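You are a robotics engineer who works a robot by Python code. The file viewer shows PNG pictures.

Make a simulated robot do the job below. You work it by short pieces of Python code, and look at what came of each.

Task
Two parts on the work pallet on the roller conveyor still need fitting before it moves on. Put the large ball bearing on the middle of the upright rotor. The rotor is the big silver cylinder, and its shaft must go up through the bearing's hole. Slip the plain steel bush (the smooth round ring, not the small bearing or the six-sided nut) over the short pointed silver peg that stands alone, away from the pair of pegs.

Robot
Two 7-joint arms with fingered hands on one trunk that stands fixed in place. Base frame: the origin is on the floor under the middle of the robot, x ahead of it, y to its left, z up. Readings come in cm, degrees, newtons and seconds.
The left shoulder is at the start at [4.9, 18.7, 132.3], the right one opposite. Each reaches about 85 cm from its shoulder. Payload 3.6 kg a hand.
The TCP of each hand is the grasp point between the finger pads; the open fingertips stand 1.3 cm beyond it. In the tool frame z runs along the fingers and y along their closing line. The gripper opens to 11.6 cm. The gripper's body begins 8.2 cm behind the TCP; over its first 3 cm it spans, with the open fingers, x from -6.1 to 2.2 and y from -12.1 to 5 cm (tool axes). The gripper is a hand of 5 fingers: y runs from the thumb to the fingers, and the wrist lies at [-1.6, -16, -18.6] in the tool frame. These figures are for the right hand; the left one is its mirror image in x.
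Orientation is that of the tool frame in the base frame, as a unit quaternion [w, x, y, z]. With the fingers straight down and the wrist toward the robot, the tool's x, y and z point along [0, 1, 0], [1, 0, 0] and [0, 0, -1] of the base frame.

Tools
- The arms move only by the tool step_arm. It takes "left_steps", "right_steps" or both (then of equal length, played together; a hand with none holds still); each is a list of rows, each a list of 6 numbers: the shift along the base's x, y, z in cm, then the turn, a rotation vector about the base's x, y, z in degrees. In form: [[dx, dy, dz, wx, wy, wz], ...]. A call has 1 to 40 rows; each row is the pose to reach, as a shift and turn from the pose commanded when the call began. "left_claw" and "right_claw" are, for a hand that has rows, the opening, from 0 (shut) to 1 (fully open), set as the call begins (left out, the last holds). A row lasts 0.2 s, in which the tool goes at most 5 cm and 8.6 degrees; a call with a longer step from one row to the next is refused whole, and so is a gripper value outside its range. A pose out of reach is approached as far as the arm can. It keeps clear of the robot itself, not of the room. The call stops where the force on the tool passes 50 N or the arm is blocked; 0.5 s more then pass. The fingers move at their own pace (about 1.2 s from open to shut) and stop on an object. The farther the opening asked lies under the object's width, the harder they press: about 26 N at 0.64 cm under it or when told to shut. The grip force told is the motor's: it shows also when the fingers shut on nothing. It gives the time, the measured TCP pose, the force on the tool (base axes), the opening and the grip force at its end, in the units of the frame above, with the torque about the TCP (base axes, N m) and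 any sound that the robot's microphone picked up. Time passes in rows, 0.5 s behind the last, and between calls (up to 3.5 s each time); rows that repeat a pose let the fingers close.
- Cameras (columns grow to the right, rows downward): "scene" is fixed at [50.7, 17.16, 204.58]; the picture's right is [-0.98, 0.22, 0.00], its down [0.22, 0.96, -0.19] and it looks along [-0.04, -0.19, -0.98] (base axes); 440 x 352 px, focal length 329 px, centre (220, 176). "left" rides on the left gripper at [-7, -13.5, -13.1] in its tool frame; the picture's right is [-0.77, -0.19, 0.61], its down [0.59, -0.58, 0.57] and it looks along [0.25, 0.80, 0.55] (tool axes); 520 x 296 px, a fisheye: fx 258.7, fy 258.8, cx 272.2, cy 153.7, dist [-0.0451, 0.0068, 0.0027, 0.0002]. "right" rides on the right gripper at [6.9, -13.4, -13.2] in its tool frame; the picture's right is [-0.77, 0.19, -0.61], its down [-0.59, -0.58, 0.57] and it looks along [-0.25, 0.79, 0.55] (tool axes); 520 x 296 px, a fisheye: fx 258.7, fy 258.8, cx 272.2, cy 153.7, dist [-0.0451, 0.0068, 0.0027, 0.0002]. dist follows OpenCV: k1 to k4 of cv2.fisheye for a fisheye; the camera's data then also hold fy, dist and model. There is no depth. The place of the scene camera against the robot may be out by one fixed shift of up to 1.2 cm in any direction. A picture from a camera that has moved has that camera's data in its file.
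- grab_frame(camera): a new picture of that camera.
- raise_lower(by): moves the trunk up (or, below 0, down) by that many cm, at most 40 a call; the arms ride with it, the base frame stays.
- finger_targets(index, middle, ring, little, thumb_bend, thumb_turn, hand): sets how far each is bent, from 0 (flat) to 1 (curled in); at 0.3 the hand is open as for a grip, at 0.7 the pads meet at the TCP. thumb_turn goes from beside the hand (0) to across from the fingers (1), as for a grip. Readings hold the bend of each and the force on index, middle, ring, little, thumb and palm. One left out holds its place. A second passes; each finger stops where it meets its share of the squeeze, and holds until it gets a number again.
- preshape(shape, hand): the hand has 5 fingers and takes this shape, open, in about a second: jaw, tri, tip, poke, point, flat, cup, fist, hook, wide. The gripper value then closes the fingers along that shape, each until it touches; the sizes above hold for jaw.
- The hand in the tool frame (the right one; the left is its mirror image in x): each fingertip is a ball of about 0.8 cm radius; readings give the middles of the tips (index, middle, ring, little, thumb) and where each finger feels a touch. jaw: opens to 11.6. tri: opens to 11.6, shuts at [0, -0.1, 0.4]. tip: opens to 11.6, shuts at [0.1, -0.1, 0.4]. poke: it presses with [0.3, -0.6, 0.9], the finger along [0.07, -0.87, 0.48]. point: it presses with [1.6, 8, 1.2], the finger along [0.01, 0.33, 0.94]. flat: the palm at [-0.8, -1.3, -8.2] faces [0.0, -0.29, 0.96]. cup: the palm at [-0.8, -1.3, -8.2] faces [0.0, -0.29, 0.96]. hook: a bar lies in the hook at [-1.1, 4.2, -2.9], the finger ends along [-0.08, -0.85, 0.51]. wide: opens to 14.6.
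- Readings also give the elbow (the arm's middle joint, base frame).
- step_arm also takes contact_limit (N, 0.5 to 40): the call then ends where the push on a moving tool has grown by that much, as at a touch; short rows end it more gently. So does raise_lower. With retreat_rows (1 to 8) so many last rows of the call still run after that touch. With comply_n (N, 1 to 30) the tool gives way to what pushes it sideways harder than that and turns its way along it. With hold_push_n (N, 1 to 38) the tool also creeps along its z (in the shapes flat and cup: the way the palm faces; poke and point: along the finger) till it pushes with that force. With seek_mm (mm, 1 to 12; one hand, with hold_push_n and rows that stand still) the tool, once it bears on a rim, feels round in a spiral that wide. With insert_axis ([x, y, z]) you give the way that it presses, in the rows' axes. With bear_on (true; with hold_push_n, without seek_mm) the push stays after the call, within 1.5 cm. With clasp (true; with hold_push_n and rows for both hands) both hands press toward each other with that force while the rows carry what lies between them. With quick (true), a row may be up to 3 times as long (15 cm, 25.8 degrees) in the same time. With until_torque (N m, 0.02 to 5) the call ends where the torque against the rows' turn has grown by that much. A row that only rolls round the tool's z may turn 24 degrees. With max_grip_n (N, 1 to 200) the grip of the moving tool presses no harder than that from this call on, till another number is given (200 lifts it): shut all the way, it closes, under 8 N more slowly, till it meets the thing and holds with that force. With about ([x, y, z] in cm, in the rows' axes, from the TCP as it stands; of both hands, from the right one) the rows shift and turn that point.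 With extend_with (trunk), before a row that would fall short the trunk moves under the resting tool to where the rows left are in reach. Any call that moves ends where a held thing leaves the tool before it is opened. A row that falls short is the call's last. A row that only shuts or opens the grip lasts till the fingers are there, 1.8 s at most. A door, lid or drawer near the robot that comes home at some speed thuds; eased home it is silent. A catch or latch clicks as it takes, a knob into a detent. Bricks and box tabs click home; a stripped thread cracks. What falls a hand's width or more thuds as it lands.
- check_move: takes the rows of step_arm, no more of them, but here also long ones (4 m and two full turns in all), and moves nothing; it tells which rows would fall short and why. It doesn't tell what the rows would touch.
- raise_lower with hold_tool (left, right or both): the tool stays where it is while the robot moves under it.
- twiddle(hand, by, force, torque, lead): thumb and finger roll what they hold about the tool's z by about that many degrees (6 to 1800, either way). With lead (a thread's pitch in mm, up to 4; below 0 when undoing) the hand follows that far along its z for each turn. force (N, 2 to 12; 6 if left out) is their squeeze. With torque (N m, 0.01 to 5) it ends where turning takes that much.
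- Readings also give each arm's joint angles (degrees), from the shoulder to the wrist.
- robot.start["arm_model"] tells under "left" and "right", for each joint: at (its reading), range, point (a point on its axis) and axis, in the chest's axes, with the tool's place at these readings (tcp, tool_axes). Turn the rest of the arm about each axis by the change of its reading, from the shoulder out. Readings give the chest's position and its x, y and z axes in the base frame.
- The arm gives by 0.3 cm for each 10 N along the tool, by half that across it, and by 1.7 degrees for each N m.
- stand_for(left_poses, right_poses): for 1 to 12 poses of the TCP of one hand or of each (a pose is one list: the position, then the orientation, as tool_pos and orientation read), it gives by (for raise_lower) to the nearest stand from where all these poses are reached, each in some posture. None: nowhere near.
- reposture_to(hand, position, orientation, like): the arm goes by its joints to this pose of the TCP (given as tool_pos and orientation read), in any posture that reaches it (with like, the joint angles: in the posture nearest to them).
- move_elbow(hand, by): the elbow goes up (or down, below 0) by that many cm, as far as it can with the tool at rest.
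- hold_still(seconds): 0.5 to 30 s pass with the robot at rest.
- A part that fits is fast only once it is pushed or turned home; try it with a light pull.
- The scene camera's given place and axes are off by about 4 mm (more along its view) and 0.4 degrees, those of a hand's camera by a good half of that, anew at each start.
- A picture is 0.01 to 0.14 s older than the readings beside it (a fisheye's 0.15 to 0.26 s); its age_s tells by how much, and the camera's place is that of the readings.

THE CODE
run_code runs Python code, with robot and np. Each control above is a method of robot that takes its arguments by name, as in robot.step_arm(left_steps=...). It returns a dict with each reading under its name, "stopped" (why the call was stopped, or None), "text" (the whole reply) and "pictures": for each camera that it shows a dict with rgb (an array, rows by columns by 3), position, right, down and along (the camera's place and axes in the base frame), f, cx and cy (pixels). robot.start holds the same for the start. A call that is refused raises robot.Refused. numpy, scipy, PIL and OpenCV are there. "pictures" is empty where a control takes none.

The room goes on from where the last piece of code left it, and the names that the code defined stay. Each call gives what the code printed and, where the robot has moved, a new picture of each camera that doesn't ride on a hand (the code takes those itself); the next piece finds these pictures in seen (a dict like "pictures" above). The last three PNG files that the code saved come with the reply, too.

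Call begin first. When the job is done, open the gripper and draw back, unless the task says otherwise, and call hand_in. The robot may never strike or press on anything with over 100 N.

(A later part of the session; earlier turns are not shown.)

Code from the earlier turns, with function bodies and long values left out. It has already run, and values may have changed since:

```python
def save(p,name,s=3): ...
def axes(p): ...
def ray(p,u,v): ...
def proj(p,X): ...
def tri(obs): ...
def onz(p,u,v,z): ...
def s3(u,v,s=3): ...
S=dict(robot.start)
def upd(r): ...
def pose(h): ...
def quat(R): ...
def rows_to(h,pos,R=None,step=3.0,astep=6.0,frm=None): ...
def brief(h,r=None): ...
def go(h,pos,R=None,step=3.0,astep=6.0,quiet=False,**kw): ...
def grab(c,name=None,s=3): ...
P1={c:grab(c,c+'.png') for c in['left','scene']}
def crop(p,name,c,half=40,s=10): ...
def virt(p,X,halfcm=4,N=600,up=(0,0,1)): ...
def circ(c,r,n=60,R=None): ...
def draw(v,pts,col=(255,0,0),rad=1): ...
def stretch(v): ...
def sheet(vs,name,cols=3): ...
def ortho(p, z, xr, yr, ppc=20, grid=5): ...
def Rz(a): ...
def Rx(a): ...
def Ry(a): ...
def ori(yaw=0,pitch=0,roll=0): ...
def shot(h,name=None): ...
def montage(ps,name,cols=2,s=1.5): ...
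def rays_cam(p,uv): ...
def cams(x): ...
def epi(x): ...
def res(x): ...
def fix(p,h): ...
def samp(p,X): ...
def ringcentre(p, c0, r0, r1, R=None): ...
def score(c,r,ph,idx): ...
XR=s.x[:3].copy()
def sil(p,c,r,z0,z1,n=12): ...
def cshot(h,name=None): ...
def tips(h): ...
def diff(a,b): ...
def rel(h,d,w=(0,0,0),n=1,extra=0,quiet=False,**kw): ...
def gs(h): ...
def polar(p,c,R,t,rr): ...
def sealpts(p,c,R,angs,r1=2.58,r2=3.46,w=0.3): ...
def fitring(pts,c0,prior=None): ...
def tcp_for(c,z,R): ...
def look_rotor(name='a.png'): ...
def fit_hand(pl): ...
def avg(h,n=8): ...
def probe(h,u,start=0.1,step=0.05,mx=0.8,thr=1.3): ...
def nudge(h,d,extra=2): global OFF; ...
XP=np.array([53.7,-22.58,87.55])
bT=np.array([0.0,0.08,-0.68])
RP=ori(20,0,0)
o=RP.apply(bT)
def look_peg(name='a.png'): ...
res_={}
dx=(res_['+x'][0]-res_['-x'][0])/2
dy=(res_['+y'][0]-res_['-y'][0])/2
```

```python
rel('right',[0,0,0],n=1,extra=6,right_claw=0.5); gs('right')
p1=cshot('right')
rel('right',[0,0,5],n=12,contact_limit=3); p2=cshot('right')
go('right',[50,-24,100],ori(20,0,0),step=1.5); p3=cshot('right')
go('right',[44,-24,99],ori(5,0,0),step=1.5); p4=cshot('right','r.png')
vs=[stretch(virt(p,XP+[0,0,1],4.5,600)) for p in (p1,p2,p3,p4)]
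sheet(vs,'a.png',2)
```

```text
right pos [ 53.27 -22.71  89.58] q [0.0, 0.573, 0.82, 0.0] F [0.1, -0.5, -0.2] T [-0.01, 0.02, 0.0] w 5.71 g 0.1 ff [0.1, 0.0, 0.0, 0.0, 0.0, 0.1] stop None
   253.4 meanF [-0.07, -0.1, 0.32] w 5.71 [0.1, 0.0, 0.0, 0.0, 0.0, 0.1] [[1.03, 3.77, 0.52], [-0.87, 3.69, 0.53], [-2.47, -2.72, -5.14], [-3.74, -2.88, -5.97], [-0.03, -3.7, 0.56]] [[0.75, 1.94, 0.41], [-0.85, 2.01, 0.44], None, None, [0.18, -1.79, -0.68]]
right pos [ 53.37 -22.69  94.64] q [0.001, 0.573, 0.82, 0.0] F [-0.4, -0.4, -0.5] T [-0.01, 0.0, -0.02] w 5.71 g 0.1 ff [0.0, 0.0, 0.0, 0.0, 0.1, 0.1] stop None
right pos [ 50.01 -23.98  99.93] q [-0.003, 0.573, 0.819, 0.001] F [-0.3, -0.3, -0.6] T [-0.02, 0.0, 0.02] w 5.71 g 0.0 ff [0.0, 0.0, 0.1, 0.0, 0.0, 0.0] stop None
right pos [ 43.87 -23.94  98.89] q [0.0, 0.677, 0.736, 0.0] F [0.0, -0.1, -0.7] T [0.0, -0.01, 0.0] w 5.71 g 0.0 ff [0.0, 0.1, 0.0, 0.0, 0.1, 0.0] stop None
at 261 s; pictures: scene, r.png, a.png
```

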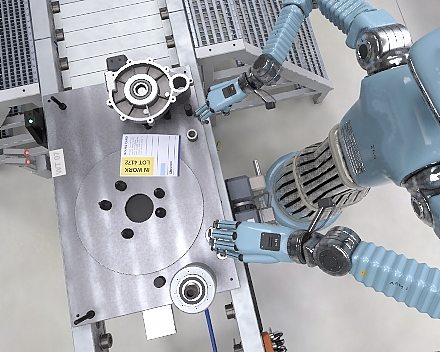

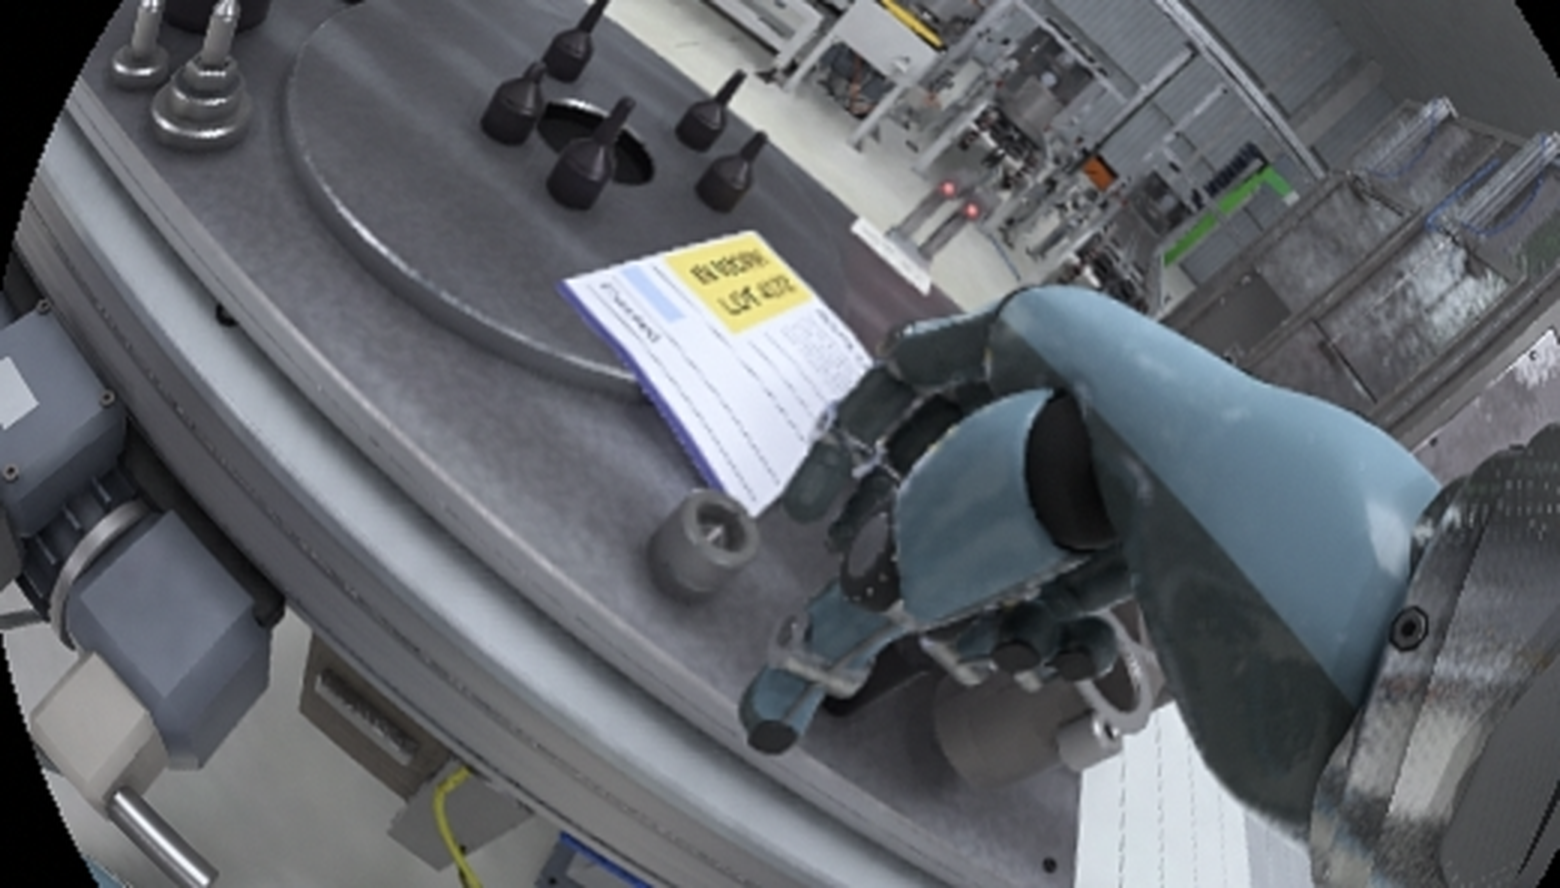

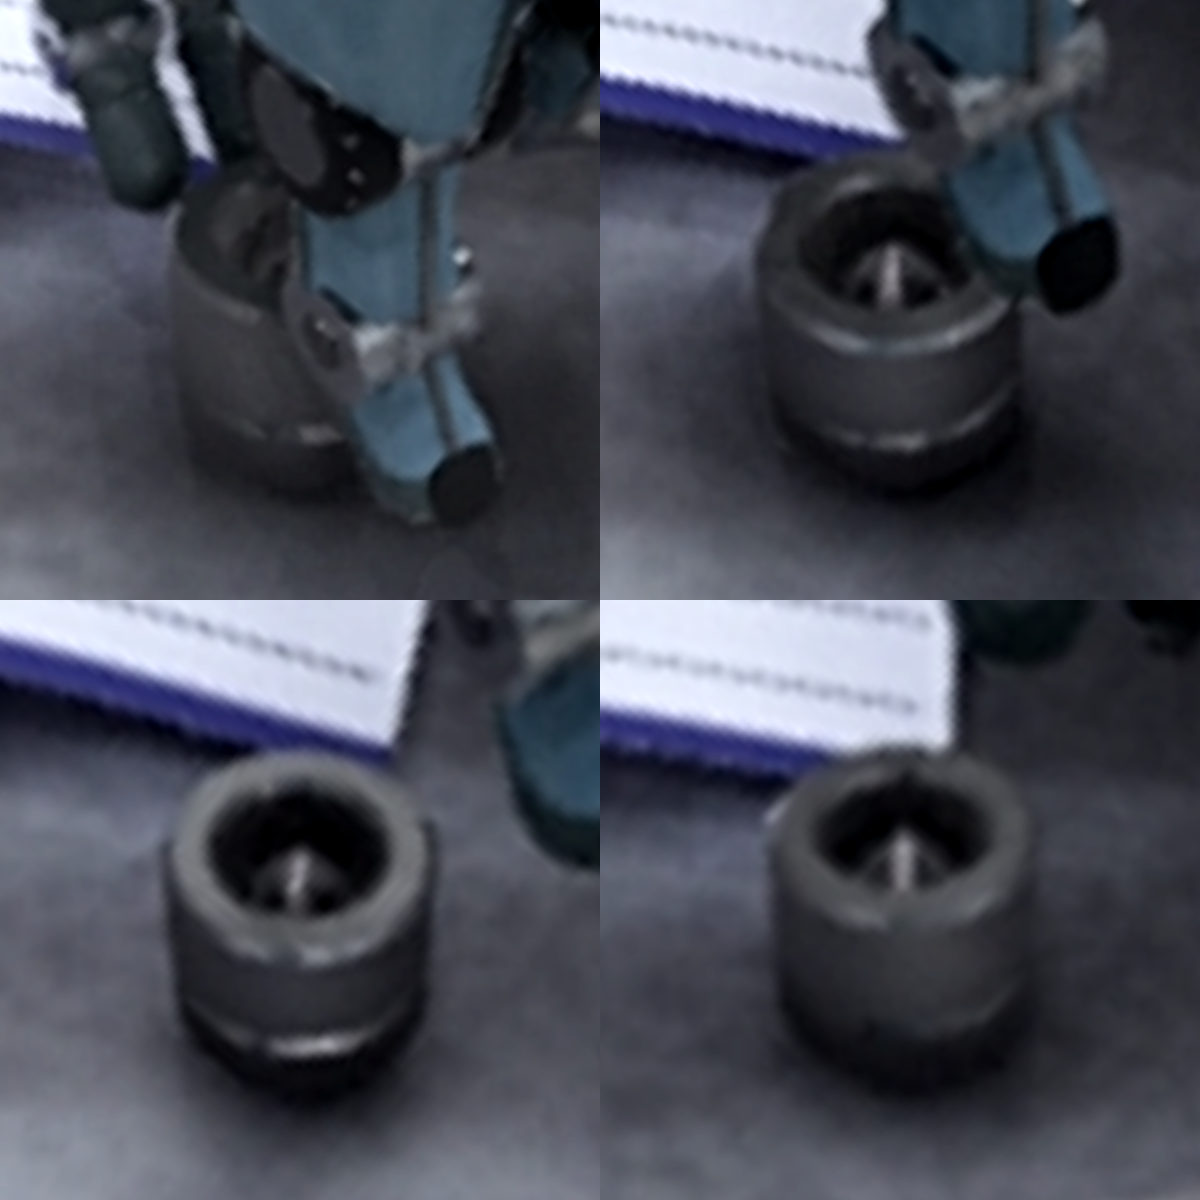

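```python
go('right',[46,-24,112],ori(10,0,0),right_claw=1.0); p5=cshot('right')
obs=[]
for p in (p3,p4,p5):
    c,q=ringcentre(p,np.array([53.6,-22.55,89.8]),1.0,1.7); obs.append((p,*proj(p,c))); print(c,q)
Xf,e=tri(obs); print('bush top',Xf,e)
go('right',[42,-30,128],ori(10,0,0))
rows=rows_to('left',[42,42,134],ori(-15,0,0)); print(robot.check_move(left_steps=rows)['text'].split('\n')[0])
go('left',[42,42,134],ori(-15,0,0),left_claw=1.0)
upd(robot.hold_still(seconds=3))
pl=cshot('left'); pr=cshot('right'); s2=grab('scene')
montage([P1['scene'],s2,dict(rgb=diff(P1['scene'],s2))],'a.png',2,2)
sheet([stretch(virt(pl,XR+[0,0,2],8,600)),stretch(virt(pr,XP+[0,0,1],5,600)),stretch(virt(s2,XP+[-0.9,0,1],5,600))],'b.png',3)
brief('left'); brief('right')
```

```text
right pos [ 46.04 -24.13 112.11] q [0.002, 0.645, 0.764, 0.0] F [-0.2, 0.1, -0.7] T [-0.02, 0.0, -0.02] w 11.48 g 0.0 ff [0.0, 0.1, 0.0, 0.1, 0.0, 0.0] stop None
[ 53.67 -22.55  89.8 ] 0.9884293040107318
[ 53.79 -22.72  89.8 ] 0.9195095546360552
[ 53.71 -22.54  89.8 ] 0.988731199932172
bush top [ 53.45 -22.57  90.13] [0.04, 0.09, 0.08]
right pos [ 42.06 -29.82 127.97] q [-0.001, 0.643, 0.766, -0.002] F [0.1, -0.5, 0.1] T [0.01, 0.02, 0.0] w 11.48 g 0.1 ff [0.0, 0.1, 0.0, 0.1, 0.0, 0.0] stop None
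every row is in reach
left pos [ 41.87  42.01 133.85] q [0.002, 0.795, 0.607, 0.001] F [0.2, -0.7, -0.5] T [0.01, 0.0, -0.03] w 11.58 g 0.1 ff [0.0, 0.0, 0.0, 0.1, 0.0, 0.1] stop None
left pos [ 41.91  42.05 133.9 ] q [-0.001, 0.794, 0.608, 0.001] F [0.8, 0.0, 0.0] T [0.0, -0.02, 0.03] w 11.58 g 0.0 ff [0.0, 0.0, 0.0, 0.0, 0.0, 0.1] stop None
right pos [ 42.09 -29.83 127.94] q [-0.001, 0.643, 0.766, -0.003] F [-0.4, 0.3, -0.4] T [0.01, -0.03, -0.01] w 11.48 g 0.1 ff [0.1, 0.0, 0.0, 0.1, 0.0, 0.0] stop None
at 272 s; pictures: scene, a.png, b.png
```

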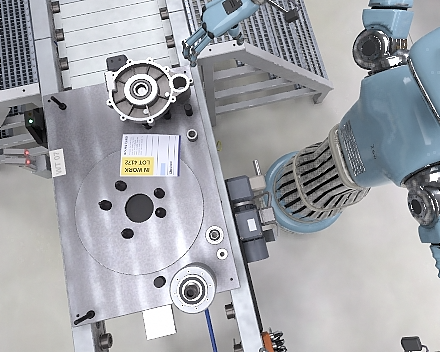

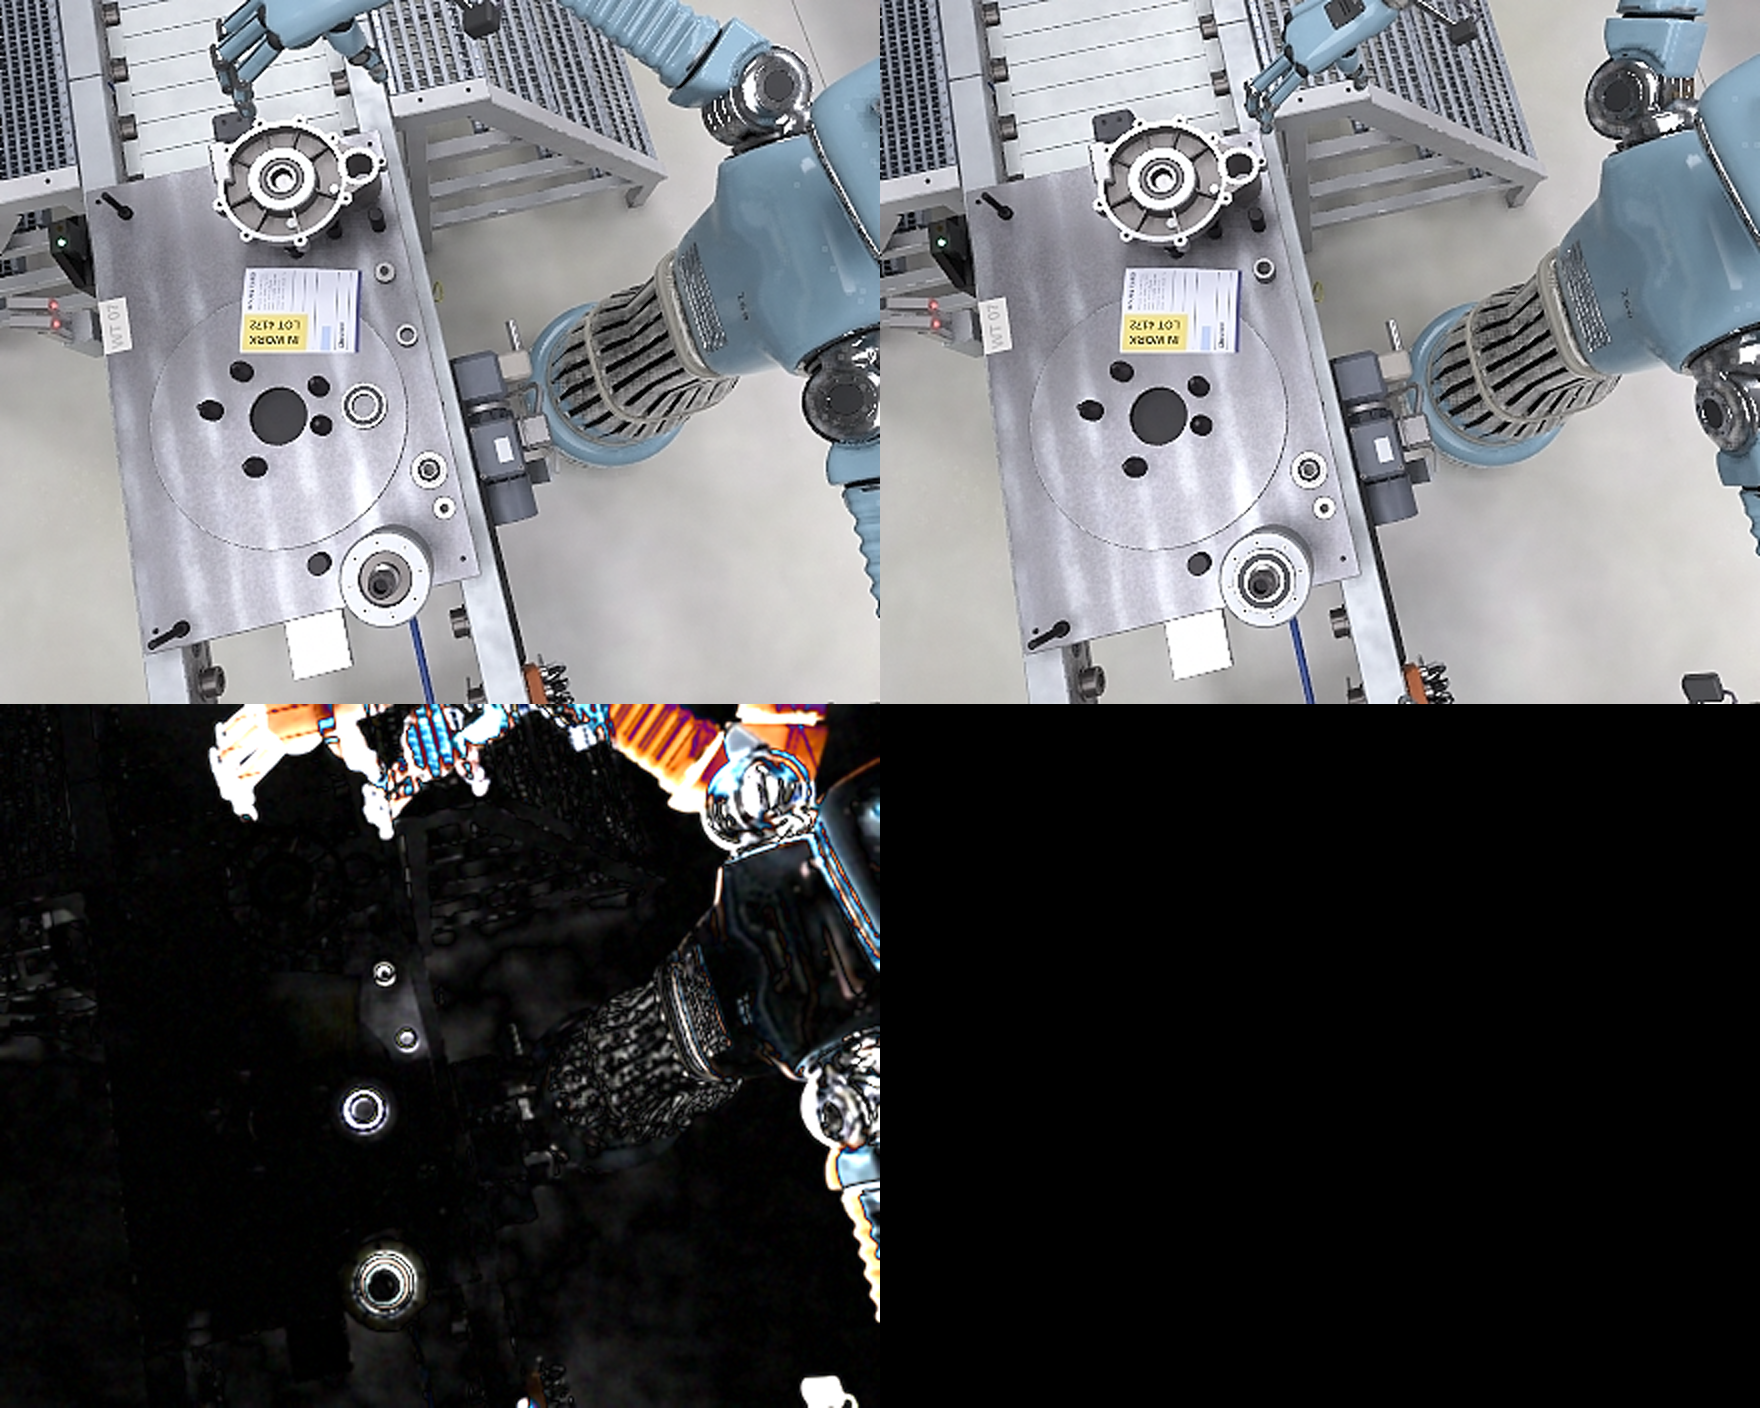

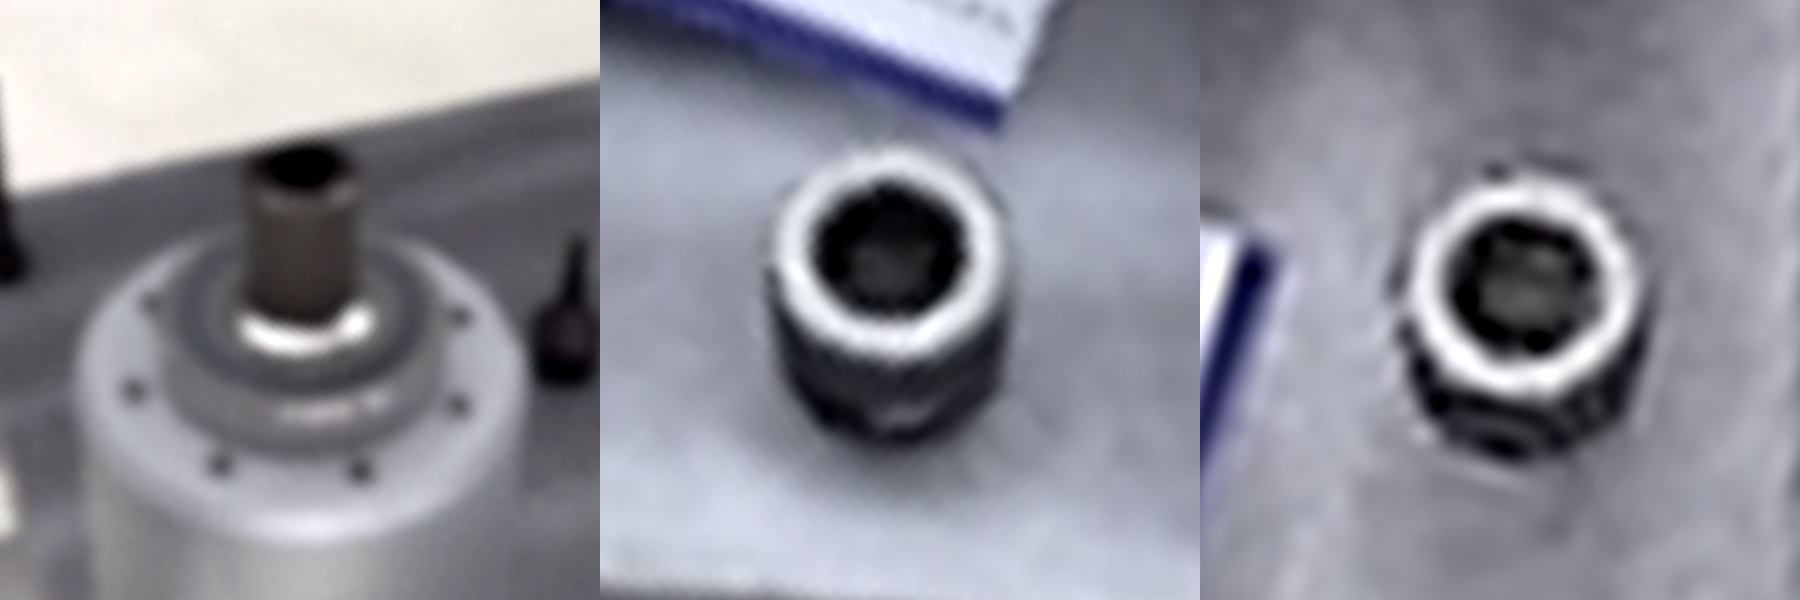

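Request:
hand_in()

```text
Handed in.
```

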